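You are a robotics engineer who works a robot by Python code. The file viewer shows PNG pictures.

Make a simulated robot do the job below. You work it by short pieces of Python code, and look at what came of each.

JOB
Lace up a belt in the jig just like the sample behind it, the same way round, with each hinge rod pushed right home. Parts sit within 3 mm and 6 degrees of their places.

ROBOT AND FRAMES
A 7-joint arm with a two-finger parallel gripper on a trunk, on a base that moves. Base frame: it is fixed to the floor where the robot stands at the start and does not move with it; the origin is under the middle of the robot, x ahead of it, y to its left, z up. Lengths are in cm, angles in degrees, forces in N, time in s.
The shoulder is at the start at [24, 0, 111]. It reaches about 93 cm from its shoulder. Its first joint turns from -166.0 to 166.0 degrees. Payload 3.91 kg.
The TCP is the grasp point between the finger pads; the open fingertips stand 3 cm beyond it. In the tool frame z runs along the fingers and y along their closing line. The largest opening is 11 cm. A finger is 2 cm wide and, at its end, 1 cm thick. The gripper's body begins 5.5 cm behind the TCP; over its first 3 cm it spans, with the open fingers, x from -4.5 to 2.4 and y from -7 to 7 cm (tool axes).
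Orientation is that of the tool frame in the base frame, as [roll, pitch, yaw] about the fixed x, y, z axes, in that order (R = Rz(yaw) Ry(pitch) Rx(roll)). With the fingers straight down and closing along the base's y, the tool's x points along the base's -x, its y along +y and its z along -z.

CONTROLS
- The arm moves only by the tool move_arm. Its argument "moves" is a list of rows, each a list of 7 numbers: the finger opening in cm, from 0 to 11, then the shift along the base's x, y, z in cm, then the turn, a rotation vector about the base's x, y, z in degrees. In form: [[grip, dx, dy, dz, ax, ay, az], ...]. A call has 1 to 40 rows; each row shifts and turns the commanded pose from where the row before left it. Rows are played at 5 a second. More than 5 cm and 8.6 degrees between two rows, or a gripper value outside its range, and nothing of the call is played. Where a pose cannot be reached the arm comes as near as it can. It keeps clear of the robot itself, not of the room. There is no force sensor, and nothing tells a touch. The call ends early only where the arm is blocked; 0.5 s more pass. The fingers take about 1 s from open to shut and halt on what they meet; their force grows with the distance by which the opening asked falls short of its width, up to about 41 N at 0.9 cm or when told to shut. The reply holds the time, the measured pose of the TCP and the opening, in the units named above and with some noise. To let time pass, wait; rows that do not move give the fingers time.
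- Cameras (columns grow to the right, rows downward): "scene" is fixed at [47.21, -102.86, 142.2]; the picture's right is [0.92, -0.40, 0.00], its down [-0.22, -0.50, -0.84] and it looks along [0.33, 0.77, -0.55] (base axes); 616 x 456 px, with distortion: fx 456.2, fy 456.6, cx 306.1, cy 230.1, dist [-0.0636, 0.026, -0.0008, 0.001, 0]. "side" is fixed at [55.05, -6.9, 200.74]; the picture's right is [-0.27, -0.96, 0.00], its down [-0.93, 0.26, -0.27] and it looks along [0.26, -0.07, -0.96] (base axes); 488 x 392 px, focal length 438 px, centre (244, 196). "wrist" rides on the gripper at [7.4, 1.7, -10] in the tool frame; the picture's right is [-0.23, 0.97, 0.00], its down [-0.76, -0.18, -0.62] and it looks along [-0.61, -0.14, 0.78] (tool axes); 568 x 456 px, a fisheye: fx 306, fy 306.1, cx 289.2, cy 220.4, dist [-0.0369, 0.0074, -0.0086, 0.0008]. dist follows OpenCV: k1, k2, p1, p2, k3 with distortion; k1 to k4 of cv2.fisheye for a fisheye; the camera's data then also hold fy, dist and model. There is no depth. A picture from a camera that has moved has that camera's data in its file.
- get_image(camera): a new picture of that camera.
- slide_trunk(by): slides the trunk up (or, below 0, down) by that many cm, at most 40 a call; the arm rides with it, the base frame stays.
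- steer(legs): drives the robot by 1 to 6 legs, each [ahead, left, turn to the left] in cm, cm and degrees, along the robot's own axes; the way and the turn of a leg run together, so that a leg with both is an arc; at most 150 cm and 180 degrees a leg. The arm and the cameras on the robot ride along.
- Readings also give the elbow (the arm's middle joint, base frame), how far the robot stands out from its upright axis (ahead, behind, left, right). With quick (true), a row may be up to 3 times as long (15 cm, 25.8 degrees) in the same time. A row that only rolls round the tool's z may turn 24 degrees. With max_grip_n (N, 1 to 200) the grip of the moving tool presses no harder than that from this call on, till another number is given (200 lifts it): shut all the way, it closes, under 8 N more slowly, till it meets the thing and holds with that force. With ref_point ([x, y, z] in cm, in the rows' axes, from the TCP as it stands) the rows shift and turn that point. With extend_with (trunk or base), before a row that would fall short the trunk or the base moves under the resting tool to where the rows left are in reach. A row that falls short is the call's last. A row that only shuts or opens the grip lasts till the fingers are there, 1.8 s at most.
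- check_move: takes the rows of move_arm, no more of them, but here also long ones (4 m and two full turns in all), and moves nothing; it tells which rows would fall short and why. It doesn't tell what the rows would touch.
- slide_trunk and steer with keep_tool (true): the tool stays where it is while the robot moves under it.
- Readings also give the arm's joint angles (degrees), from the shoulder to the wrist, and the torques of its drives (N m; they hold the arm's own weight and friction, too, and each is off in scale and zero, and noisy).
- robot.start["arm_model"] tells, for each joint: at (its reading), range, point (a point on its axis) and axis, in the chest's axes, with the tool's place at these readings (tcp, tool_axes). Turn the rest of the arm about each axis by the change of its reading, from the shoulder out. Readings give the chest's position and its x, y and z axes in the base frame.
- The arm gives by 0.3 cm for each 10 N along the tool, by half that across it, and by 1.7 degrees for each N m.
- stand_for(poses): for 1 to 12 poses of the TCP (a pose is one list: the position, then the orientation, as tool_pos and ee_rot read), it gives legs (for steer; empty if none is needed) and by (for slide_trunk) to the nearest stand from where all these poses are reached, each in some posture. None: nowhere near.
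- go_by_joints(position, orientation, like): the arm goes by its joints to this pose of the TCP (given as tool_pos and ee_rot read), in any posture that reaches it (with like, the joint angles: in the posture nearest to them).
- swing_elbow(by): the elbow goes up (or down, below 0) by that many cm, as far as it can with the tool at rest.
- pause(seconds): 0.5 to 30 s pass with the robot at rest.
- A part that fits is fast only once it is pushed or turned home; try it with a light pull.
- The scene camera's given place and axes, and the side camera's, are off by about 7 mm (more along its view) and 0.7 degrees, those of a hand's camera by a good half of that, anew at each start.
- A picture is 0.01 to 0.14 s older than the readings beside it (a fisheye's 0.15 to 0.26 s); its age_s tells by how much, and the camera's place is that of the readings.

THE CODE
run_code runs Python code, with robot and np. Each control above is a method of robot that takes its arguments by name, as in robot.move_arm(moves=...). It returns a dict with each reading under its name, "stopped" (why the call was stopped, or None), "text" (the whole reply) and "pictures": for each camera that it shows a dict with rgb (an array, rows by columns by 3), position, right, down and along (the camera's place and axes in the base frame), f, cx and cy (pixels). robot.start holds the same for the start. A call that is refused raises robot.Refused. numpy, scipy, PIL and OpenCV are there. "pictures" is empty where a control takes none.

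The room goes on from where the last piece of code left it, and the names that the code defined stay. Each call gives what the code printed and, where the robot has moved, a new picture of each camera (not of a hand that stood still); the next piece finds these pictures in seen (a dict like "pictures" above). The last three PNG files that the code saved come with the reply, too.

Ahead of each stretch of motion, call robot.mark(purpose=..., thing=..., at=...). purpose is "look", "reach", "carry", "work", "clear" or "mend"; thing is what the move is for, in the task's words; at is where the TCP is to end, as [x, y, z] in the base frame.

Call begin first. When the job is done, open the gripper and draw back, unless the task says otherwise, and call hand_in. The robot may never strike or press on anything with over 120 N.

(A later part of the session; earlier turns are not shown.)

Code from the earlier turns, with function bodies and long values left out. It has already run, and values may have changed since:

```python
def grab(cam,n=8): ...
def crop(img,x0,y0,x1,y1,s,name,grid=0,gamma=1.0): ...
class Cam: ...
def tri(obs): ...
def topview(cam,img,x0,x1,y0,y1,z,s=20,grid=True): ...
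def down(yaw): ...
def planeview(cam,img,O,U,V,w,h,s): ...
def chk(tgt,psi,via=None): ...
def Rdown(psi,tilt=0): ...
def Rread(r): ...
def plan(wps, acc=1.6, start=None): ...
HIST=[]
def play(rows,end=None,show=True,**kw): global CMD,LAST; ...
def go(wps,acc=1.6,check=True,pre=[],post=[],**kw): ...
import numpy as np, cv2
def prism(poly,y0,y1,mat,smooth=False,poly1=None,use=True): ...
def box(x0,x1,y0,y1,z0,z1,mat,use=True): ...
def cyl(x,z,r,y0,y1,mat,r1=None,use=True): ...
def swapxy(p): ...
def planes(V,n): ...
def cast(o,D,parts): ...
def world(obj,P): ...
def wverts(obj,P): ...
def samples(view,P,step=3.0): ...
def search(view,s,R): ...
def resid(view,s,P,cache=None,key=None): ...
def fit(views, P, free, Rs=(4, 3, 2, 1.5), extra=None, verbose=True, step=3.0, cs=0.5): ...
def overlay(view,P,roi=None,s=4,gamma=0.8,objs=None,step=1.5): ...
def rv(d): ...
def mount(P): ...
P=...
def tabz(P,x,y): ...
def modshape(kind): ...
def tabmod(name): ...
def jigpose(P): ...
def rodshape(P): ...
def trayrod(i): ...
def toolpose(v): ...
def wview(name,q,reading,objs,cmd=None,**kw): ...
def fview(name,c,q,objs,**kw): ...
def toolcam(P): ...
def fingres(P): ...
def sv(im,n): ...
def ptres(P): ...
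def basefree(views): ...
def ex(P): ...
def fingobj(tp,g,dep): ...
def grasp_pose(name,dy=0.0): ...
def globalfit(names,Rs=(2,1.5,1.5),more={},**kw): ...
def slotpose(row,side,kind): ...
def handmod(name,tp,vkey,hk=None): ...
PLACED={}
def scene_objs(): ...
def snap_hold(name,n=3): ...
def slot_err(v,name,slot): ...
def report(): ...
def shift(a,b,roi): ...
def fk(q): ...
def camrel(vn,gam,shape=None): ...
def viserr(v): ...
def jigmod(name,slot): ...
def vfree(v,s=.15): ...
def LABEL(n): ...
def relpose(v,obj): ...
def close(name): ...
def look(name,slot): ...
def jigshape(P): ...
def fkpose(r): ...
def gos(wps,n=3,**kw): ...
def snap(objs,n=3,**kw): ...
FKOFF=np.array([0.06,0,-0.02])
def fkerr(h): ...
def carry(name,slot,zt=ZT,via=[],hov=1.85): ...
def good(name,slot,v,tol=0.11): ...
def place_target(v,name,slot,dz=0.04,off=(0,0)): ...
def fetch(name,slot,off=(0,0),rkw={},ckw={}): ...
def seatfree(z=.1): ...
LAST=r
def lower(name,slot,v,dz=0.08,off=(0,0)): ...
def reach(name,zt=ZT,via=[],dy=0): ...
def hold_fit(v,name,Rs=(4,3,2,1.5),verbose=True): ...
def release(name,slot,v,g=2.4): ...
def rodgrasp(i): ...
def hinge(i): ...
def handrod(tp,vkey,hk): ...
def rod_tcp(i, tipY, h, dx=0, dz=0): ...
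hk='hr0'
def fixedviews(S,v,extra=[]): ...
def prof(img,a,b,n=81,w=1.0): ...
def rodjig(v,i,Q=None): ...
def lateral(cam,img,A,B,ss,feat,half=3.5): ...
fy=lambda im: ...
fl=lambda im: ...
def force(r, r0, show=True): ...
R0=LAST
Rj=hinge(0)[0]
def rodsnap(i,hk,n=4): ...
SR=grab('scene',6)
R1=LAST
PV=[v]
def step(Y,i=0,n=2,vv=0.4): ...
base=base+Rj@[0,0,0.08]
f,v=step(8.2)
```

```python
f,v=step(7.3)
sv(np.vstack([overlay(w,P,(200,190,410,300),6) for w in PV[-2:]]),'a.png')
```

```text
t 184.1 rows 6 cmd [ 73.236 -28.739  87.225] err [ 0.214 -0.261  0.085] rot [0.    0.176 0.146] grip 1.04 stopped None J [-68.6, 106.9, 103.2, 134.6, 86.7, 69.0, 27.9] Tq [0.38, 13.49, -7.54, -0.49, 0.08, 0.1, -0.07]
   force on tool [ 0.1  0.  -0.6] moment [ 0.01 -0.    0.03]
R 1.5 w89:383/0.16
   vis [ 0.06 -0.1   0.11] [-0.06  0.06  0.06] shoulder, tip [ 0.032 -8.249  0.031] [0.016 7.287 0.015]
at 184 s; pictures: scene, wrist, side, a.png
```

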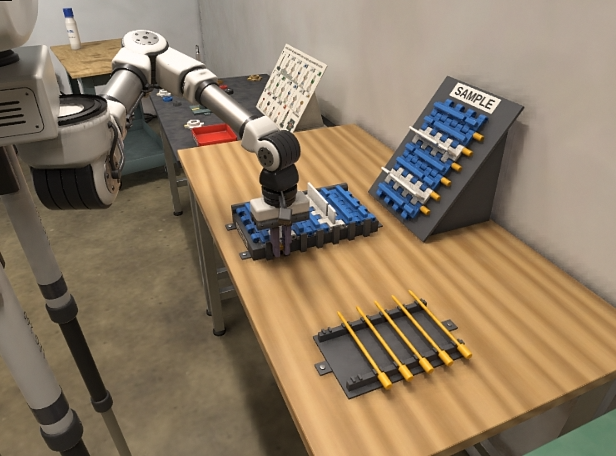

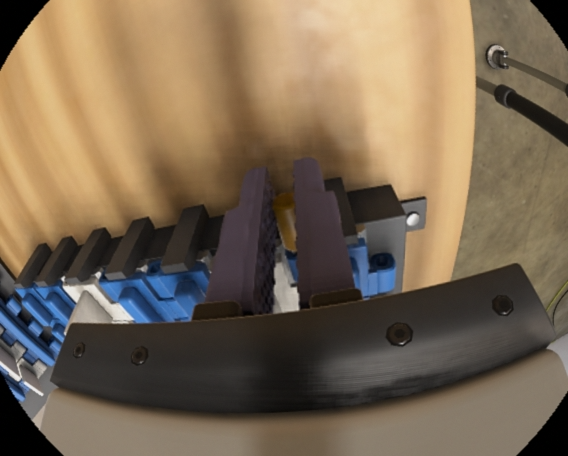

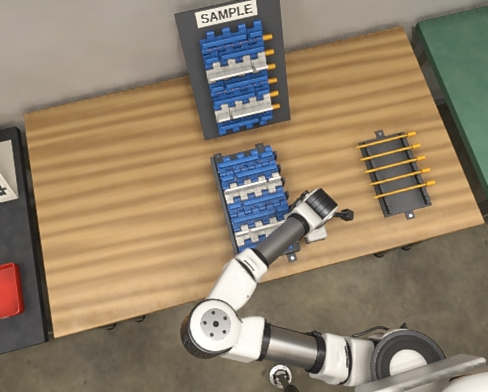

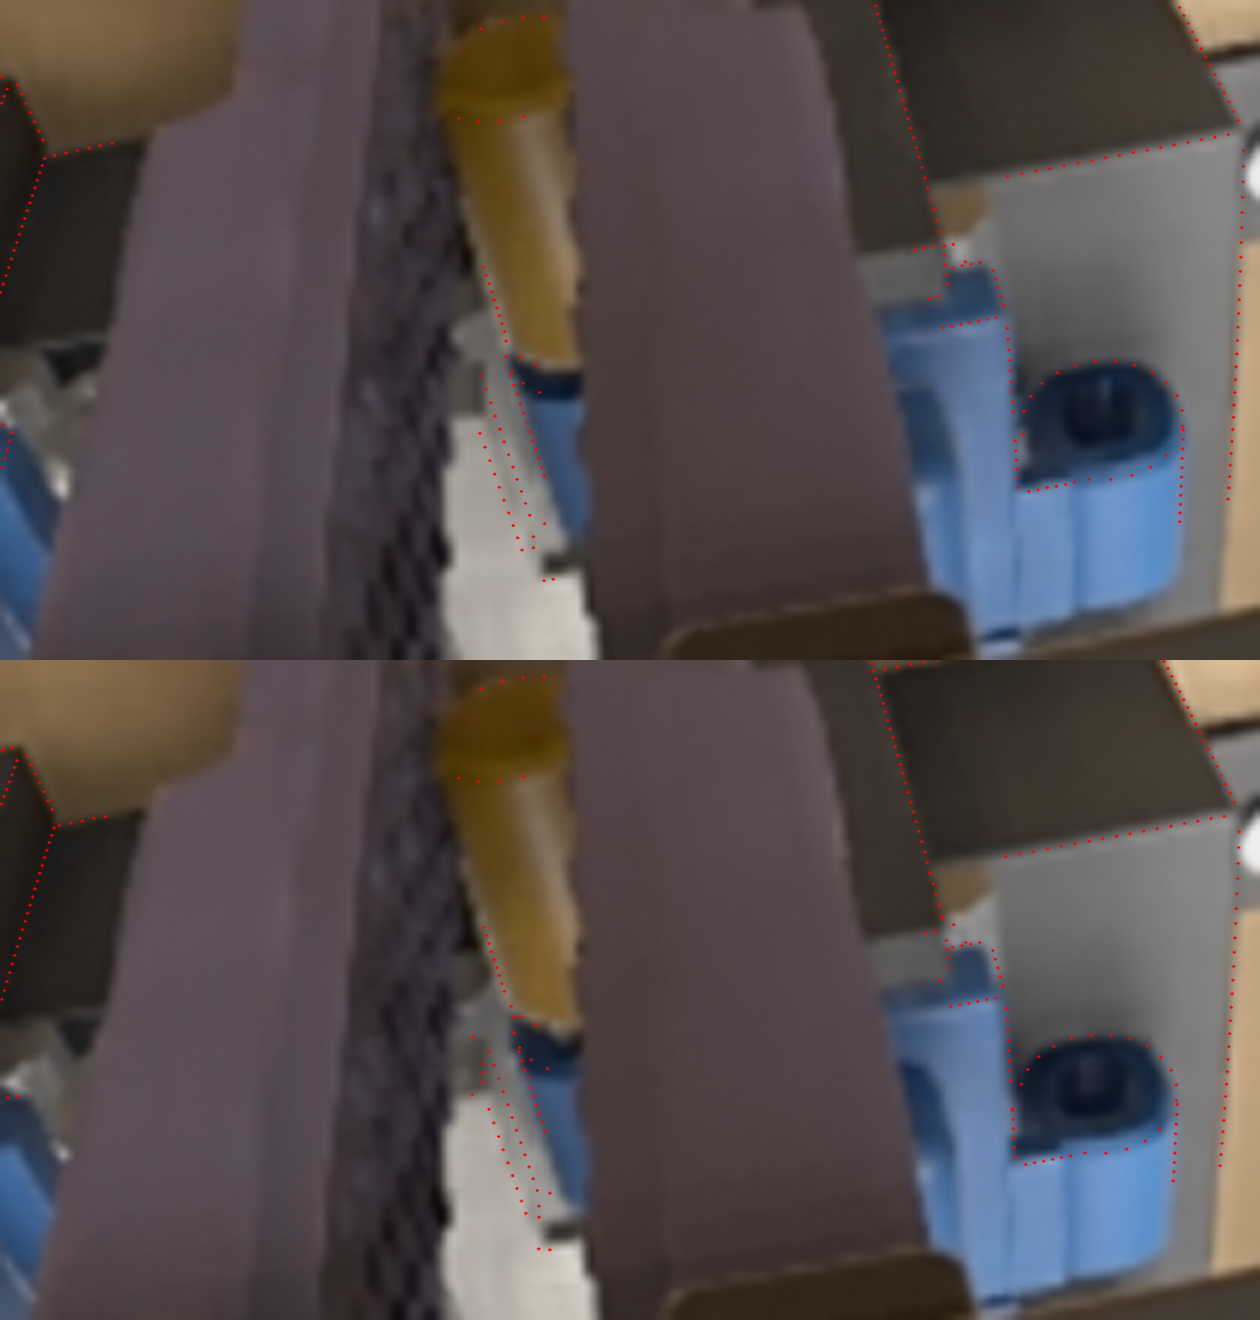

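```python
base=base+Rj@[-0.02,0,0.07]
f,v=step(8.0)
sv(np.vstack([overlay(w,P,(200,190,410,300),6) for w in PV[-2:]]),'a.png')
```

```text
t 185.2 rows 5 cmd [ 73.225 -28.039  87.295] err [ 0.125 -0.151  0.155] rot [-0.1    0.177  0.146] grip 1.04 stopped None J [-69.6, 107.0, 103.3, 134.6, 86.7, 68.9, 29.0] Tq [-0.04, 13.22, -7.3, -0.5, 0.19, 0.22, -0.1]
   force on tool [ 0.1 -0.7  0.3] moment [0.01 0.03 0.01]
R 1.5 w90:407/0.18
   vis [ 0.02 -0.19  0.05] [-0.06  0.08  0.01] shoulder, tip [-0.025 -7.639  0.042] [-0.027  7.897  0.026]
at 185 s; pictures: scene, wrist, side, a.png
```

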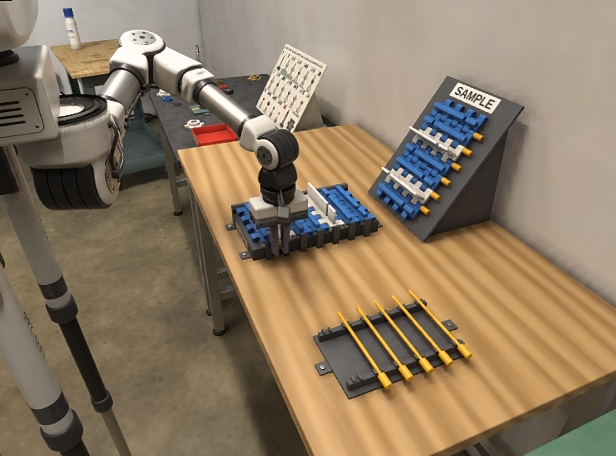

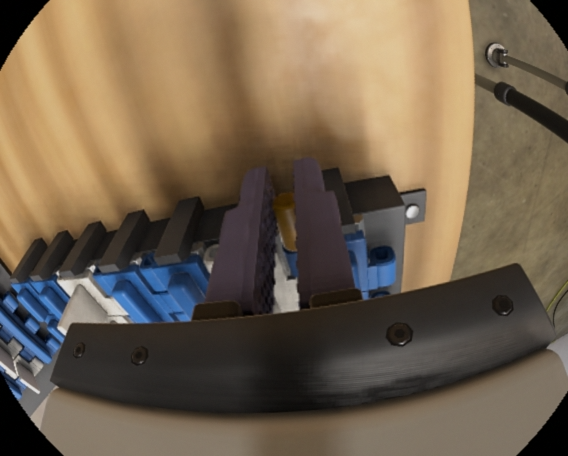

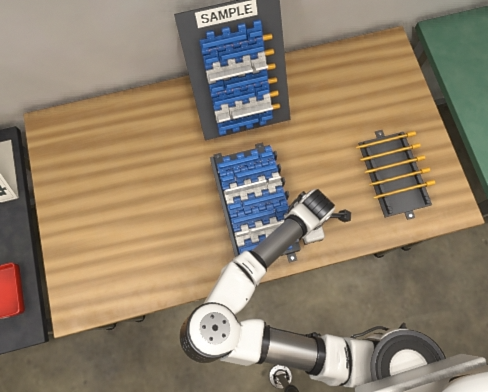

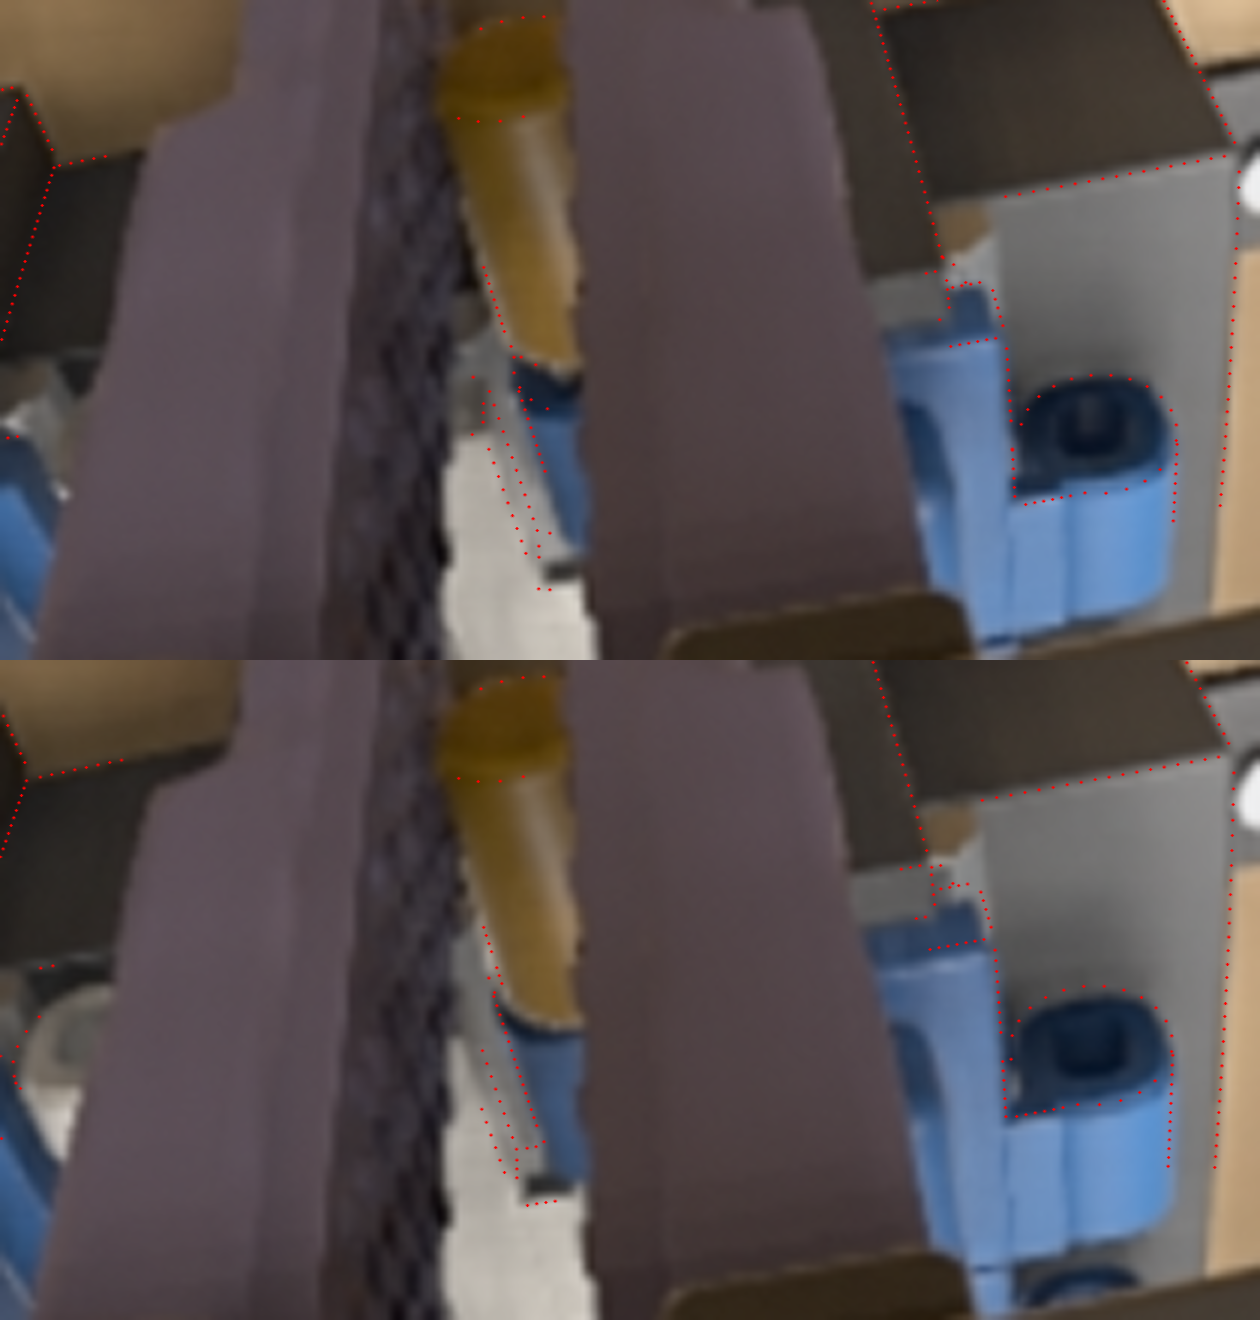

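```python
def modfit(v,names,Rs=(5,4,3,2,1.5)):
    w=dict(v); w['skip']=[o['name'] for o in v['objs'] if o['name'] not in names]
    sd=fit([w],P,{'j_'+k:(None,[.03,.3,0,0,0,0]) for k in names},Rs=Rs,verbose=False,step=2)
    print('   modules',{k:(round(P['j_'+k][1],2),round(sd['j_'+k][1],2)) for k in names})
modfit(v,['BS1','BS5','BL4'])
f,v=step(7.55); modfit(v,['BS1','BS5','BL4'])
sv(np.vstack([overlay(w,P,(200,190,410,300),6) for w in PV[-2:]]),'a.png')
```

```text
modules {'BS1': (np.float64(0.08), np.float64(0.28)), 'BS5': (np.float64(-0.01), np.float64(0.17)), 'BL4': (np.float64(0.03), np.float64(0.09))}
t 186.1 rows 4 cmd [ 73.219 -28.488  87.295] err [ 0.081 -0.122  0.195] rot [0.    0.176 0.146] grip 1.04 stopped None J [-68.9, 106.9, 103.2, 134.6, 86.7, 69.0, 28.3] Tq [0.0, 13.42, -7.39, -0.16, 0.1, 0.08, -0.05]
   force on tool [ 0.3 -0.1 -0. ] moment [0.05 0.04 0.05]
R 1.5 w91:389/0.18
   vis [ 0.08 -0.14  0.08] [-0.06  0.08  0.05] shoulder, tip [ 0.031 -8.038  0.068] [0.016 7.498 0.053]
   modules {'BS1': (np.float64(0.11), np.float64(0.16)), 'BS5': (np.float64(-0.02), np.float64(0.14)), 'BL4': (np.float64(0.02), np.float64(0.1))}
at 186 s; pictures: scene, wrist, side, a.png
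```

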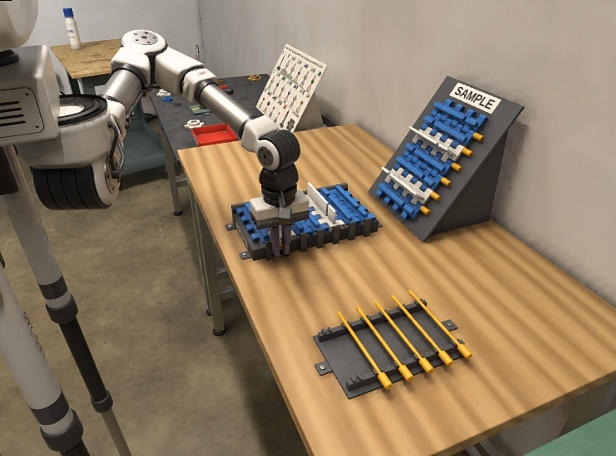

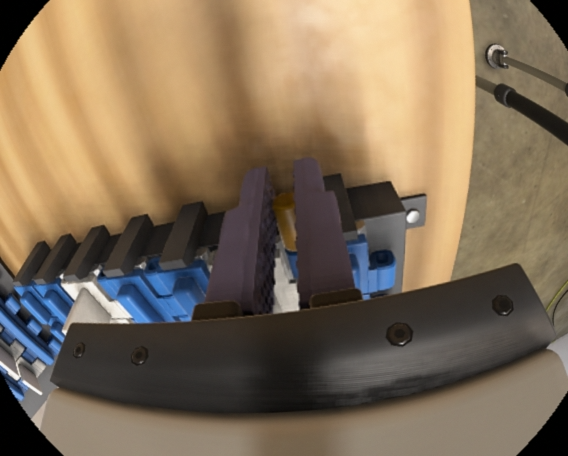

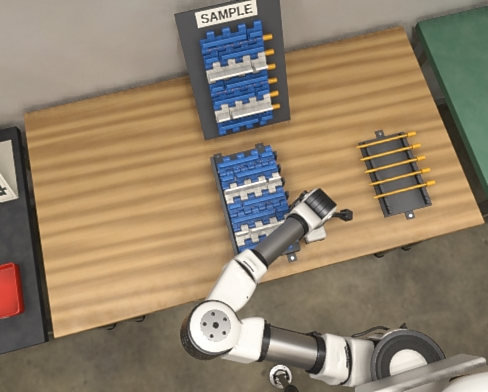

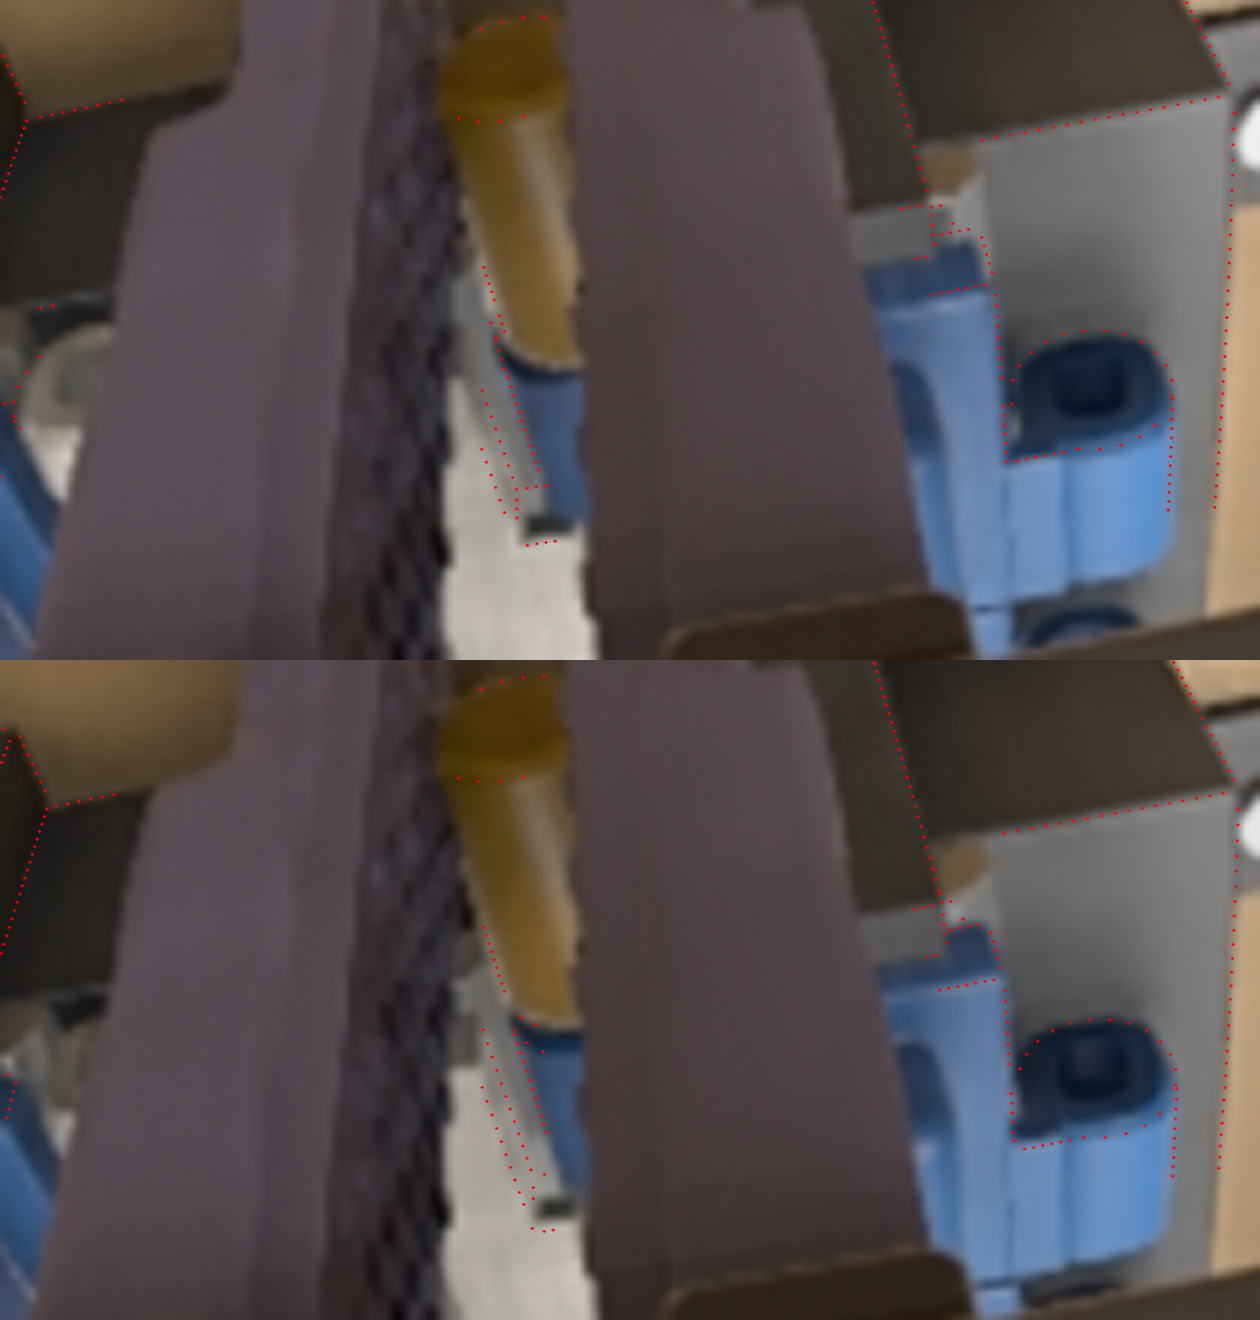

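```python
def modY(v,names,Rs=(4,3,2,1.5),show=True):
    out={}
    for k in names:
        best=None
        for y0 in (-0.15,0.0,0.15,0.3,0.45):
            Q=dict(P); Q['j_'+k]=np.array([0,y0,0,0,0,0.]); w=dict(v); w['noinner']=[]; w['skip']=[o['name'] for o in v['objs'] if o['name']!=k]
            try: sd=fit([w],Q,{'j_'+k:(None,[.03,.3,0,0,0,0])},Rs=(2,1.5,1.2),verbose=False,step=1.5)
            except Exception: continue
            s=w['s']; m=abs(s['n'][:,1])>0.6; sc=(s['w']*np.exp(-s['res']**2/.5))[m].sum()
            if best is None or sc>best[0]: best=(sc,Q['j_'+k][1],Q['j_'+k][0])
        if best: out[k]=best; P['j_'+k][1]=best[1]
    if show: print('   modules Y',{k:'%.2f (%.0f)'%(b[1],b[0]) for k,b in out.items()})
    return out
for w in PV: print(w['name'],'shoulder',rodjig(w,0)[0]); modY(w,['BS1','BS5','BL4'])
sv(np.vstack([overlay(w,P,(200,210,410,300),6) for w in PV[-1:]]),'a.png')
sv(np.hstack([crop(w['img'],268,235,303,290,8,None,0,0.6) for w in PV[1:]]),'b.png')
```

```text
w85 shoulder [-0.036 -9.114 -0.061]
   modules Y {'BS1': '0.02 (2)', 'BS5': '-0.03 (13)', 'BL4': '-0.04 (19)'}
w86 shoulder [ 0.039 -8.138 -0.083]
   modules Y {'BS1': '0.03 (7)', 'BS5': '-0.06 (22)', 'BL4': '-0.04 (33)'}
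w87 shoulder [ 0.019 -7.978 -0.085]
   modules Y {'BS1': '0.04 (7)', 'BS5': '-0.05 (22)', 'BL4': '-0.04 (37)'}
w88 shoulder [ 0.031 -7.971 -0.062]
   modules Y {'BS1': '0.04 (7)', 'BS5': '-0.05 (21)', 'BL4': '-0.04 (36)'}
w89 shoulder [ 0.032 -8.249  0.031]
   modules Y {'BS1': '0.04 (7)', 'BS5': '-0.06 (22)', 'BL4': '-0.03 (33)'}
w90 shoulder [-0.025 -7.639  0.042]
   modules Y {'BS1': '0.17 (7)', 'BS5': '-0.07 (24)', 'BL4': '-0.03 (38)'}
w91 shoulder [ 0.031 -8.038  0.068]
   modules Y {'BS1': '0.06 (7)', 'BS5': '-0.05 (23)', 'BL4': '-0.04 (33)'}
at 186 s; pictures: a.png, b.png
```

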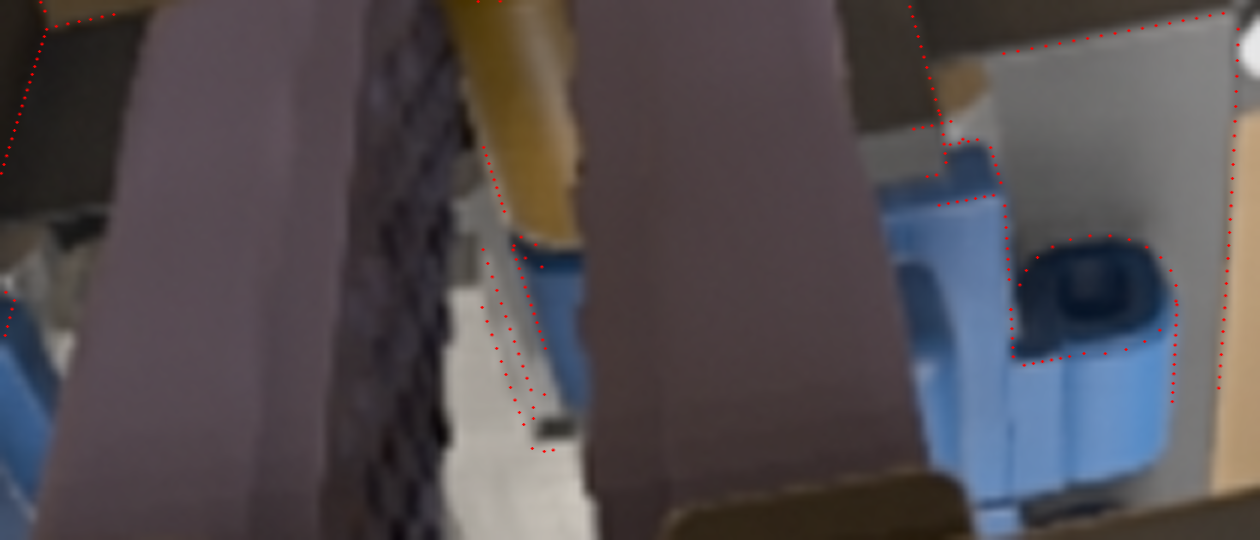

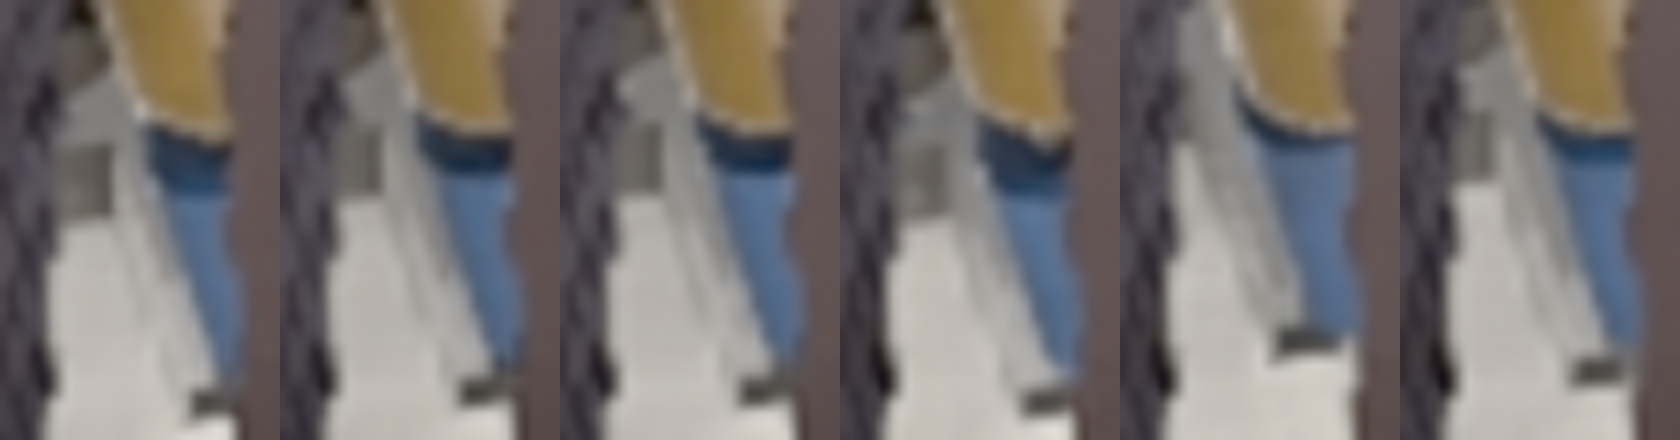

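```python
f,v=step(8.35); modY(v,['BS1','BS5','BL4'])
if abs(f[1])<10: f,v=step(8.8); modY(v,['BS1','BS5','BL4'])
sv(np.vstack([overlay(w,P,(200,200,410,305),6) for w in PV[-2:]]),'a.png')
SR=grab('scene',6); crop(SR['avg'],220,180,340,270,10,'b.png',10,0.8)
```

```text
t 187.2 rows 5 cmd [ 73.229 -27.689  87.295] err [ 0.021 -0.591  0.105] rot [-0.604 -0.116 -0.054] grip 1.04 stopped None J [-70.0, 106.9, 103.2, 134.5, 86.5, 68.5, 29.7] Tq [-3.71, 15.18, -5.07, -2.05, 0.89, 1.92, -0.09]
   force on tool [  0.9 -10.2   1.6] moment [0.09 0.06 0.01]
R 1.5 w92:394/0.16
   vis [ 0.08 -0.51  0.05] [-0.56 -0.04 -0.15] shoulder, tip [ 0.046 -7.616  0.019] [ 0.088  7.919 -0.134]
   modules Y {'BS1': '0.23 (8)', 'BS5': '-0.06 (21)', 'BL4': '-0.02 (35)'}
at 187 s; pictures: scene, wrist, side, a.png, b.png
```

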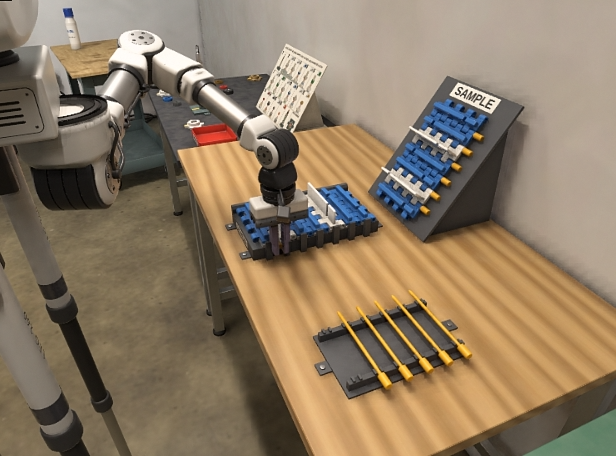

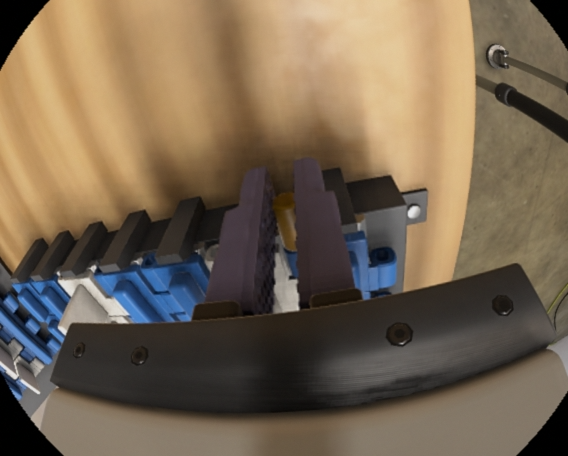

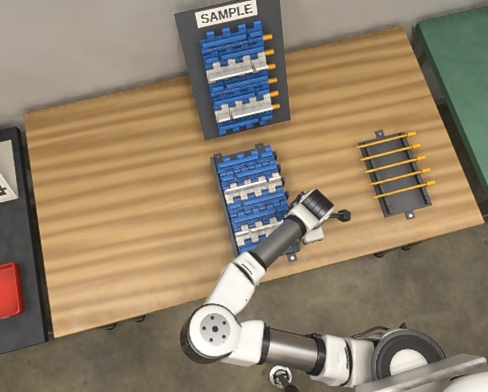

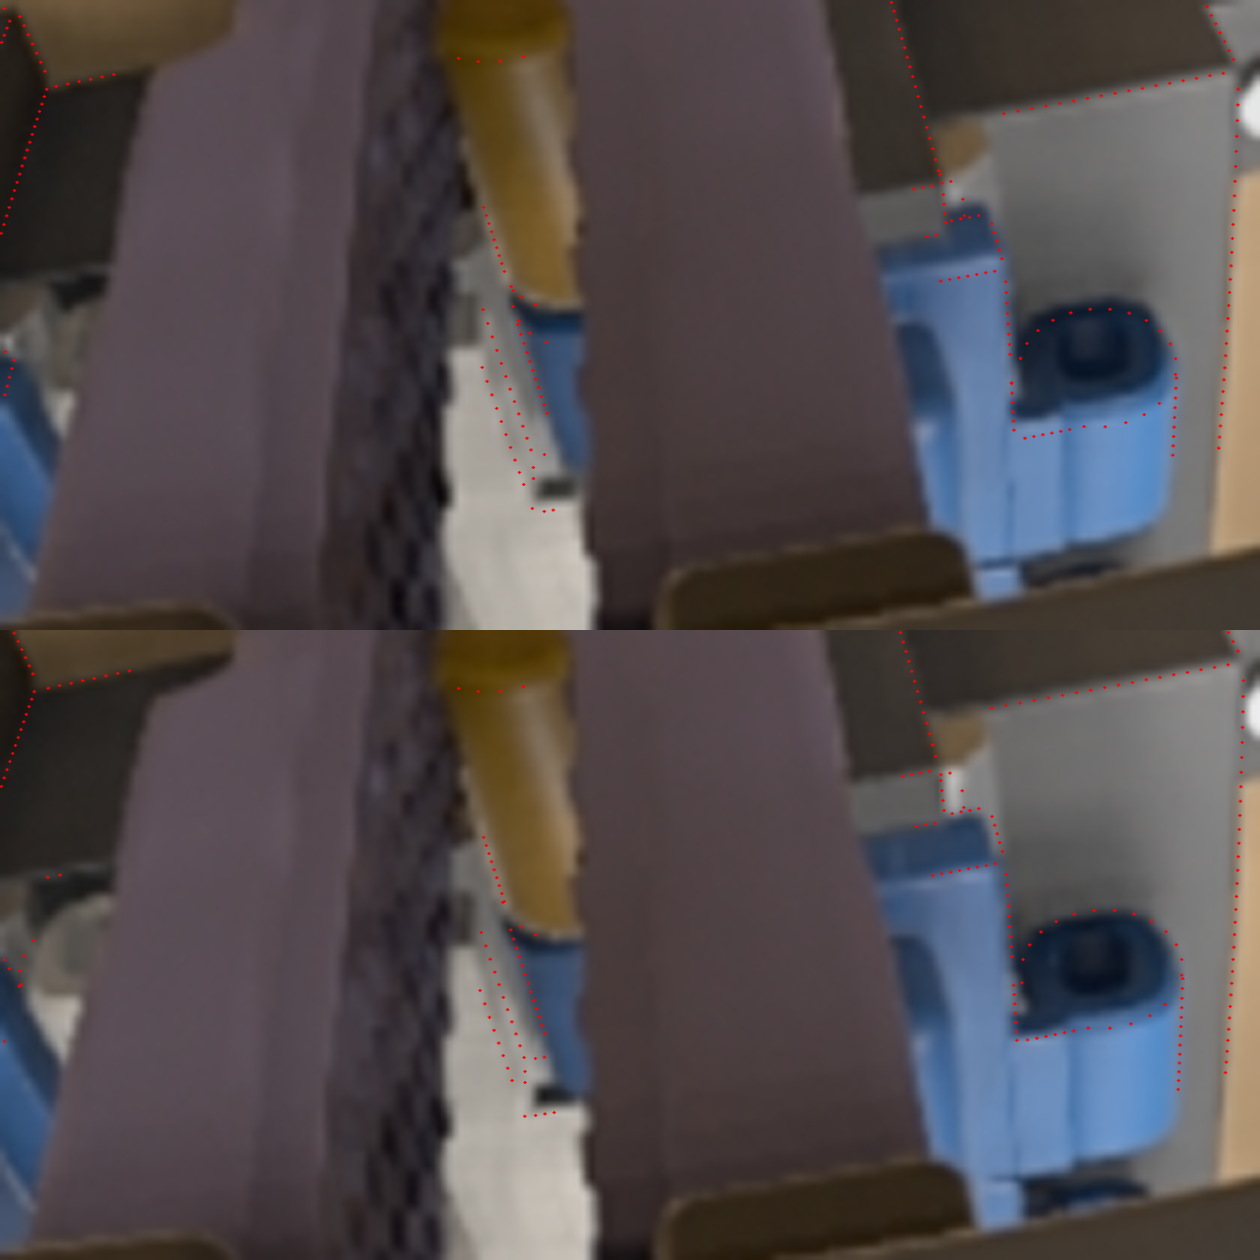

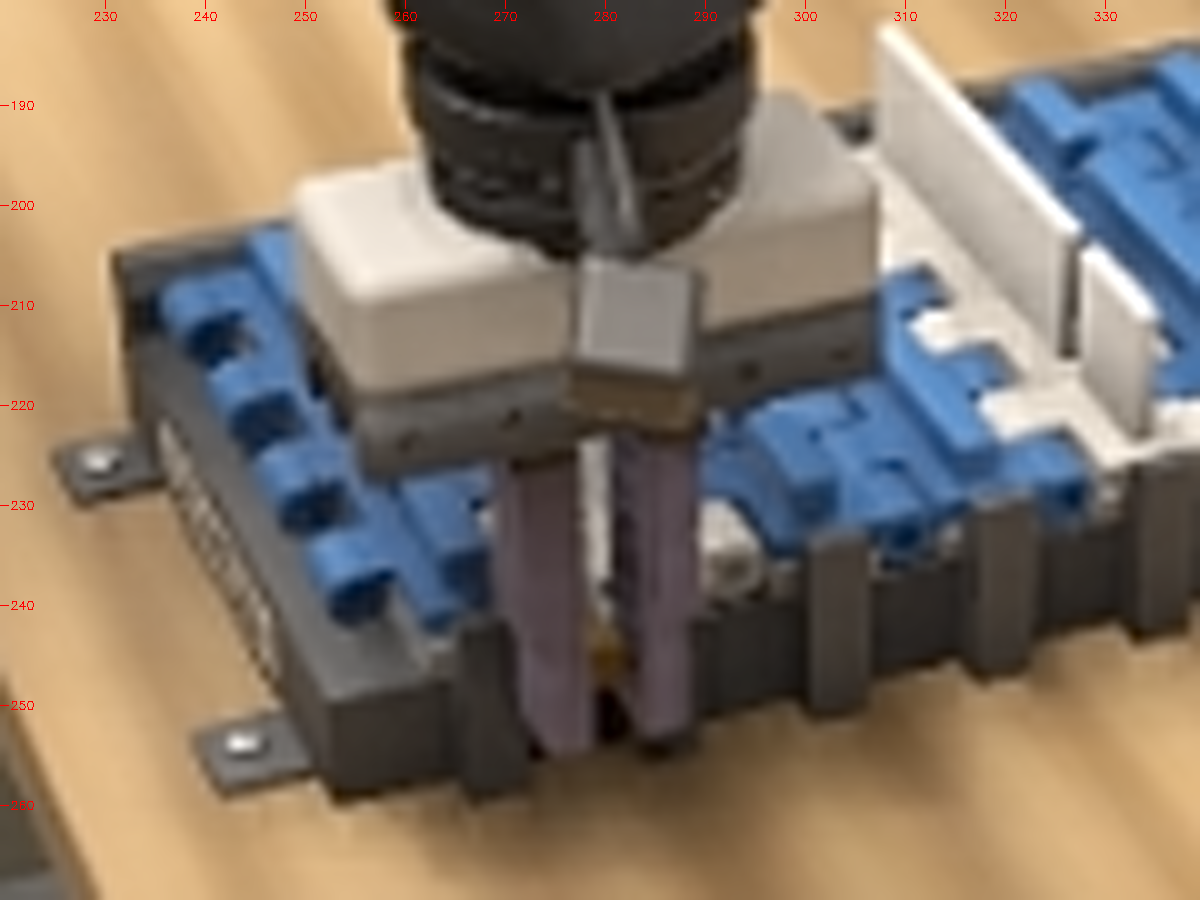

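```python
import inspect
print(force(LAST,R1))
for h in HIST[-14:]:
    r=h['r']; print(r['clock'], (Rj.T@(h['cmd']['p']-base)).round(2), (Rj.T@(np.array(r['tool_pos'])-base)).round(2), (Rj.T@(fkpose(r)[0]-FKOFF-base)).round(2), force(r,R1,False)[:3].round(1), r['gripper_width'])
im=grab('wrist',3)
print(type(im), im.keys() if isinstance(im,dict) else im.shape)
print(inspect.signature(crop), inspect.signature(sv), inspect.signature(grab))
```

```text
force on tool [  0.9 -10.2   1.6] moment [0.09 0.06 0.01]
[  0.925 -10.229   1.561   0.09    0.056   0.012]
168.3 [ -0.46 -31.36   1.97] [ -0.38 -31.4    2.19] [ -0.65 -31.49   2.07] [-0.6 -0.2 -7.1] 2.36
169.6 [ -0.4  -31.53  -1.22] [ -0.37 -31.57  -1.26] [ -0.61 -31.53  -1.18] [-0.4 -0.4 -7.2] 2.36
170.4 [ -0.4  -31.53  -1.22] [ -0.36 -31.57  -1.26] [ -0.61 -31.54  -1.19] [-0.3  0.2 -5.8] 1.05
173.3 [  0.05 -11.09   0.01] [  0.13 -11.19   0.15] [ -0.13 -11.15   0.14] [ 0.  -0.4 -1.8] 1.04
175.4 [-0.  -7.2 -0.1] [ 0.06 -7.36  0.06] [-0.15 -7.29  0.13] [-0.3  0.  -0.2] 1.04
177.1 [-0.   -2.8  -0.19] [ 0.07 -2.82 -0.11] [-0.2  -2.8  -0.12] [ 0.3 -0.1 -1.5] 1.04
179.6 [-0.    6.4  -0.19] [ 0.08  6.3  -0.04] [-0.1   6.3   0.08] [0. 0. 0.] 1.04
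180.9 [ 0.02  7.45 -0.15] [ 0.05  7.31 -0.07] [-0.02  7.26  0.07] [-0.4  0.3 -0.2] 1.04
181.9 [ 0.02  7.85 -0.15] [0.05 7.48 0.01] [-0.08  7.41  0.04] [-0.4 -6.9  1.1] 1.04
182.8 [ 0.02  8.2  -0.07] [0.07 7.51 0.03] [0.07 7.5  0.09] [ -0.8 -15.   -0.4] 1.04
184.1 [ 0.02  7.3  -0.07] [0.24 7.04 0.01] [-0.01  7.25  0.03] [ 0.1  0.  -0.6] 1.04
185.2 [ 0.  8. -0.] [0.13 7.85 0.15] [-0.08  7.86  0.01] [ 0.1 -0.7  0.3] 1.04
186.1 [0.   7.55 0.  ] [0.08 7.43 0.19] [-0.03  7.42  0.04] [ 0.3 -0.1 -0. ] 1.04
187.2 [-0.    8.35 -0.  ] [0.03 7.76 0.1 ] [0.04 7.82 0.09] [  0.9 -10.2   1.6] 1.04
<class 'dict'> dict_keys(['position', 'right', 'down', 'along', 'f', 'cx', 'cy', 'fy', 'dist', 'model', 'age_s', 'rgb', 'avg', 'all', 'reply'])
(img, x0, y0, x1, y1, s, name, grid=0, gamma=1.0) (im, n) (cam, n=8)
at 187 s; pictures: none, as the robot has not moved
```

```python
robot.mark(purpose='work',thing='hinge rod',at=[float(x) for x in base+Rj@[0,7.85,0]])
f,v=step(8.8,0,n=2,vv=0.4)
print((Rj.T@(np.array(LAST['tool_pos'])-base)).round(2), (Rj.T@(fkpose(LAST)[0]-FKOFF-base)).round(2))
modY(v,['BS1','WL1','BS5'])
sv(overlay(v,P,(150,100,450,340),3),'o.png') if False else None
crop(v['img'] if 'img' in v else grab('wrist',2)['avg'],150,100,450,340,3,'o.png')
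```

```text
t 188.1 rows 4 cmd [ 73.235 -27.239  87.295] err [ 0.095 -0.741  0.025] rot [-1.005 -0.21  -0.152] grip 1.11 stopped None J [-70.7, 106.8, 103.1, 134.5, 86.4, 68.2, 30.4] Tq [-6.01, 17.38, -4.16, -3.71, 1.21, 3.29, 0.0]
   force on tool [  2.3 -17.3  -1.2] moment [ 0.14 -0.03  0.08]
R 1.5 w93:409/0.18
   vis [ 0.04 -0.77  0.08] [-0.95 -0.15 -0.17] shoulder, tip [ 0.014 -7.427  0.029] [ 0.061  8.107 -0.229]
[0.1  8.06 0.02] [0.05 8.04 0.11]
   modules Y {'BS1': '0.30 (7)', 'WL1': '0.13 (2)', 'BS5': '-0.02 (15)'}
at 188 s; pictures: scene, wrist, side, o.png
```

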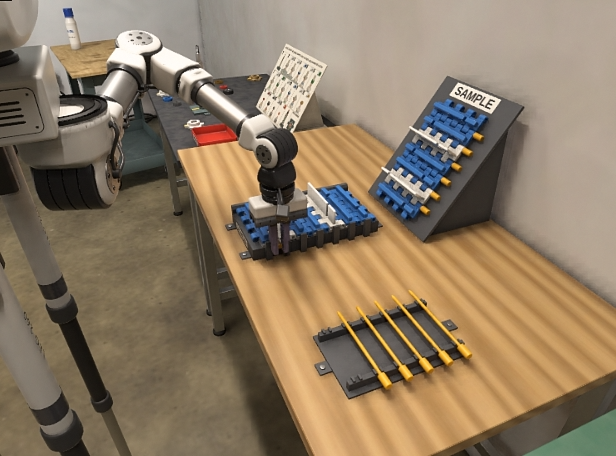

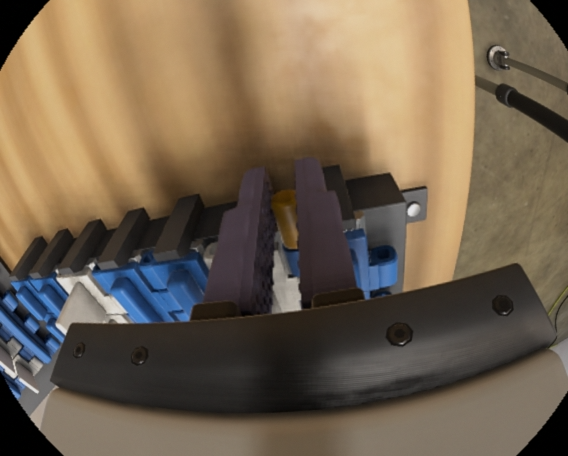

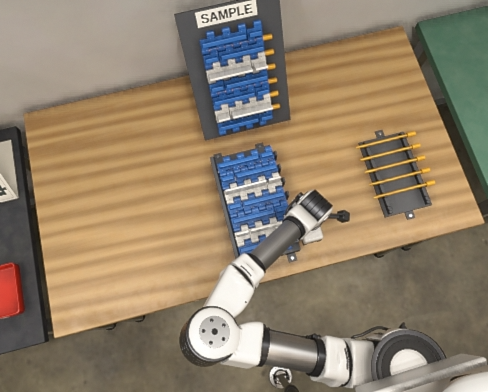

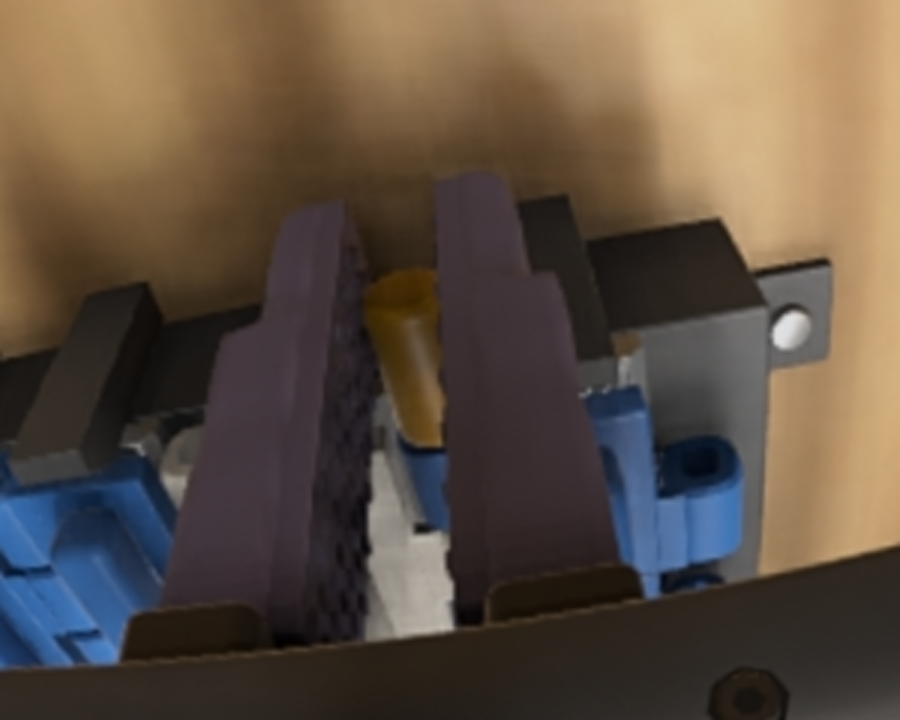

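```python
vpress=v
f,v=step(7.5,0,n=2,vv=0.4)
print((Rj.T@(np.array(LAST['tool_pos'])-base)).round(2), (Rj.T@(fkpose(LAST)[0]-FKOFF-base)).round(2))
modY(v,['BS1','WL1','BS5'])
print(v.keys())
a=crop(vpress['img'] if 'img' in vpress else vpress['pic']['avg'],230,160,410,300,5,'o1.png')
b=crop(v['img'] if 'img' in v else v['pic']['avg'],230,160,410,300,5,'o2.png')
```

```text
t 189.6 rows 7 cmd [ 73.218 -28.538  87.295] err [ 0.052 -0.082  0.025] rot [-0.101  0.077  0.146] grip 1.11 stopped None J [-69.1, 106.9, 103.3, 134.6, 86.7, 68.9, 28.4] Tq [0.39, 12.99, -7.4, -0.56, 0.16, 0.08, -0.11]
   force on tool [-0.3  0.1  0.6] moment [-0.01  0.01  0.  ]
R 1.5 w94:380/0.15
   vis [ 0.04 -0.    0.03] [-0.13  0.07  0.08] shoulder, tip [-0.013 -7.952  0.017] [-0.035  7.584 -0.019]
[0.05 7.42 0.02] [0.01 7.47 0.05]
   modules Y {'BS1': '0.10 (6)', 'WL1': '0.12 (3)', 'BS5': '-0.03 (24)'}
dict_keys(['name', 'img', 'p0', 'R0', 'mask', 'g', 'cmd', 'reads', 'tp', 'cam', 'dep', 'objs', 'fk', 'read', 'skip', 's', 'med'])
at 190 s; pictures: scene, wrist, side, o1.png, o2.png
```

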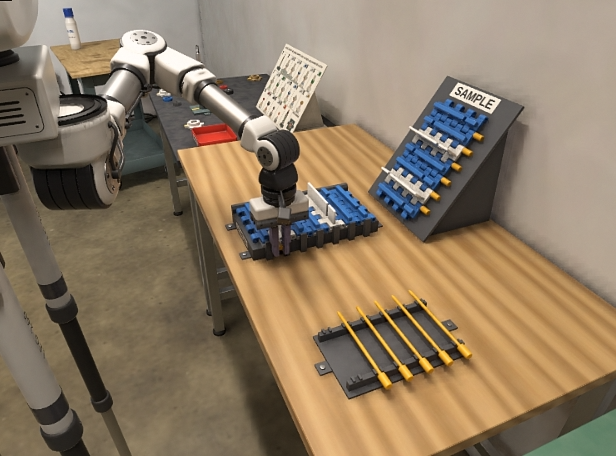

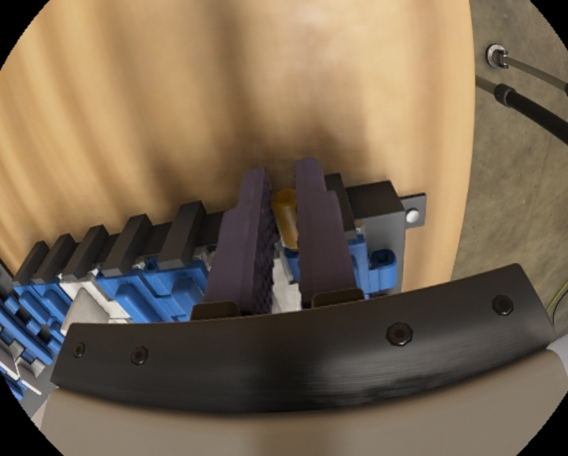

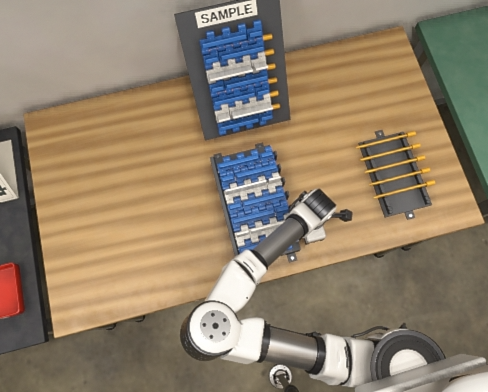

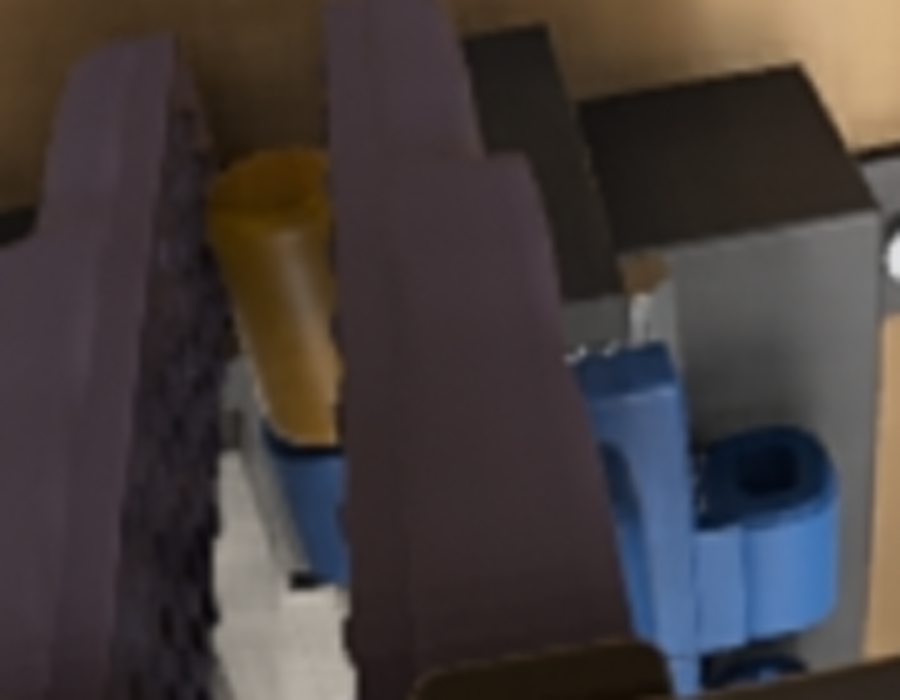

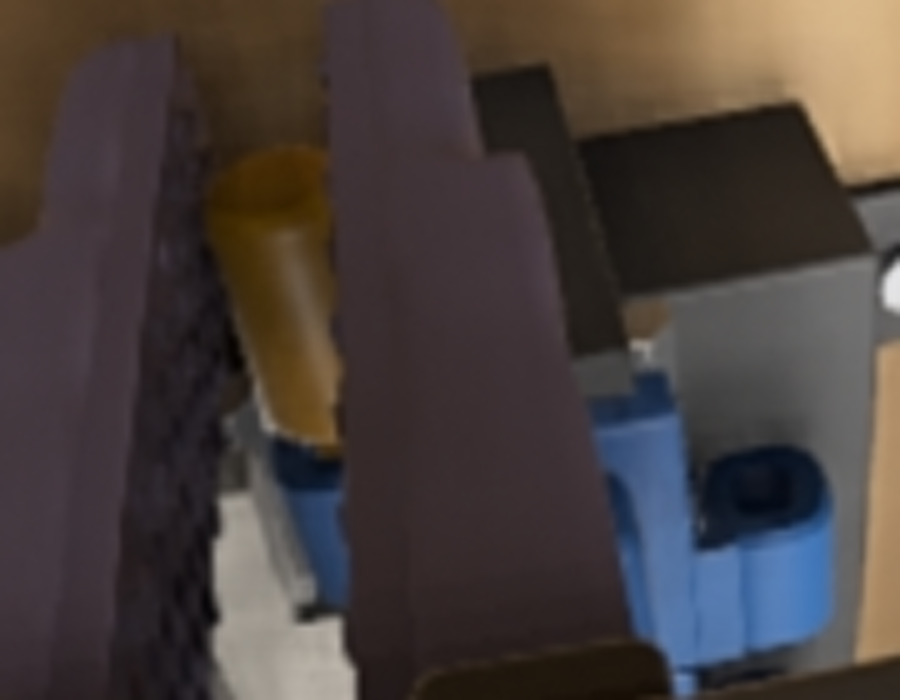

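```python
f,v=step(7.92,0,n=2,vv=0.3)
print((Rj.T@(np.array(LAST['tool_pos'])-base)).round(2), (Rj.T@(fkpose(LAST)[0]-FKOFF-base)).round(2))
modY(v,['BS1','WL1','BS5'])
b=crop(v['img'],230,160,410,300,5,'o2.png')
```

```text
t 190.7 rows 5 cmd [ 73.224 -28.118  87.295] err [-0.064 -0.142  0.005] rot [-0.001  0.076  0.046] grip 1.11 stopped None J [-69.7, 107.0, 103.4, 134.7, 86.8, 68.8, 29.0] Tq [0.3, 13.61, -7.07, -0.1, 0.09, 0.13, -0.15]
   force on tool [0.4 0.  0.7] moment [-0.01  0.05 -0.03]
R 1.5 w95:395/0.17
   vis [-0.02 -0.1   0.02] [-0.05  0.06 -0.04] shoulder, tip [-0.069 -7.628  0.011] [-0.059  7.907 -0.002]
[-0.06  7.78  0.  ] [-0.07  7.83  0.01]
   modules Y {'BS1': '0.12 (7)', 'WL1': '-0.19 (2)', 'BS5': '-0.04 (23)'}
at 191 s; pictures: scene, wrist, side, o2.png
```

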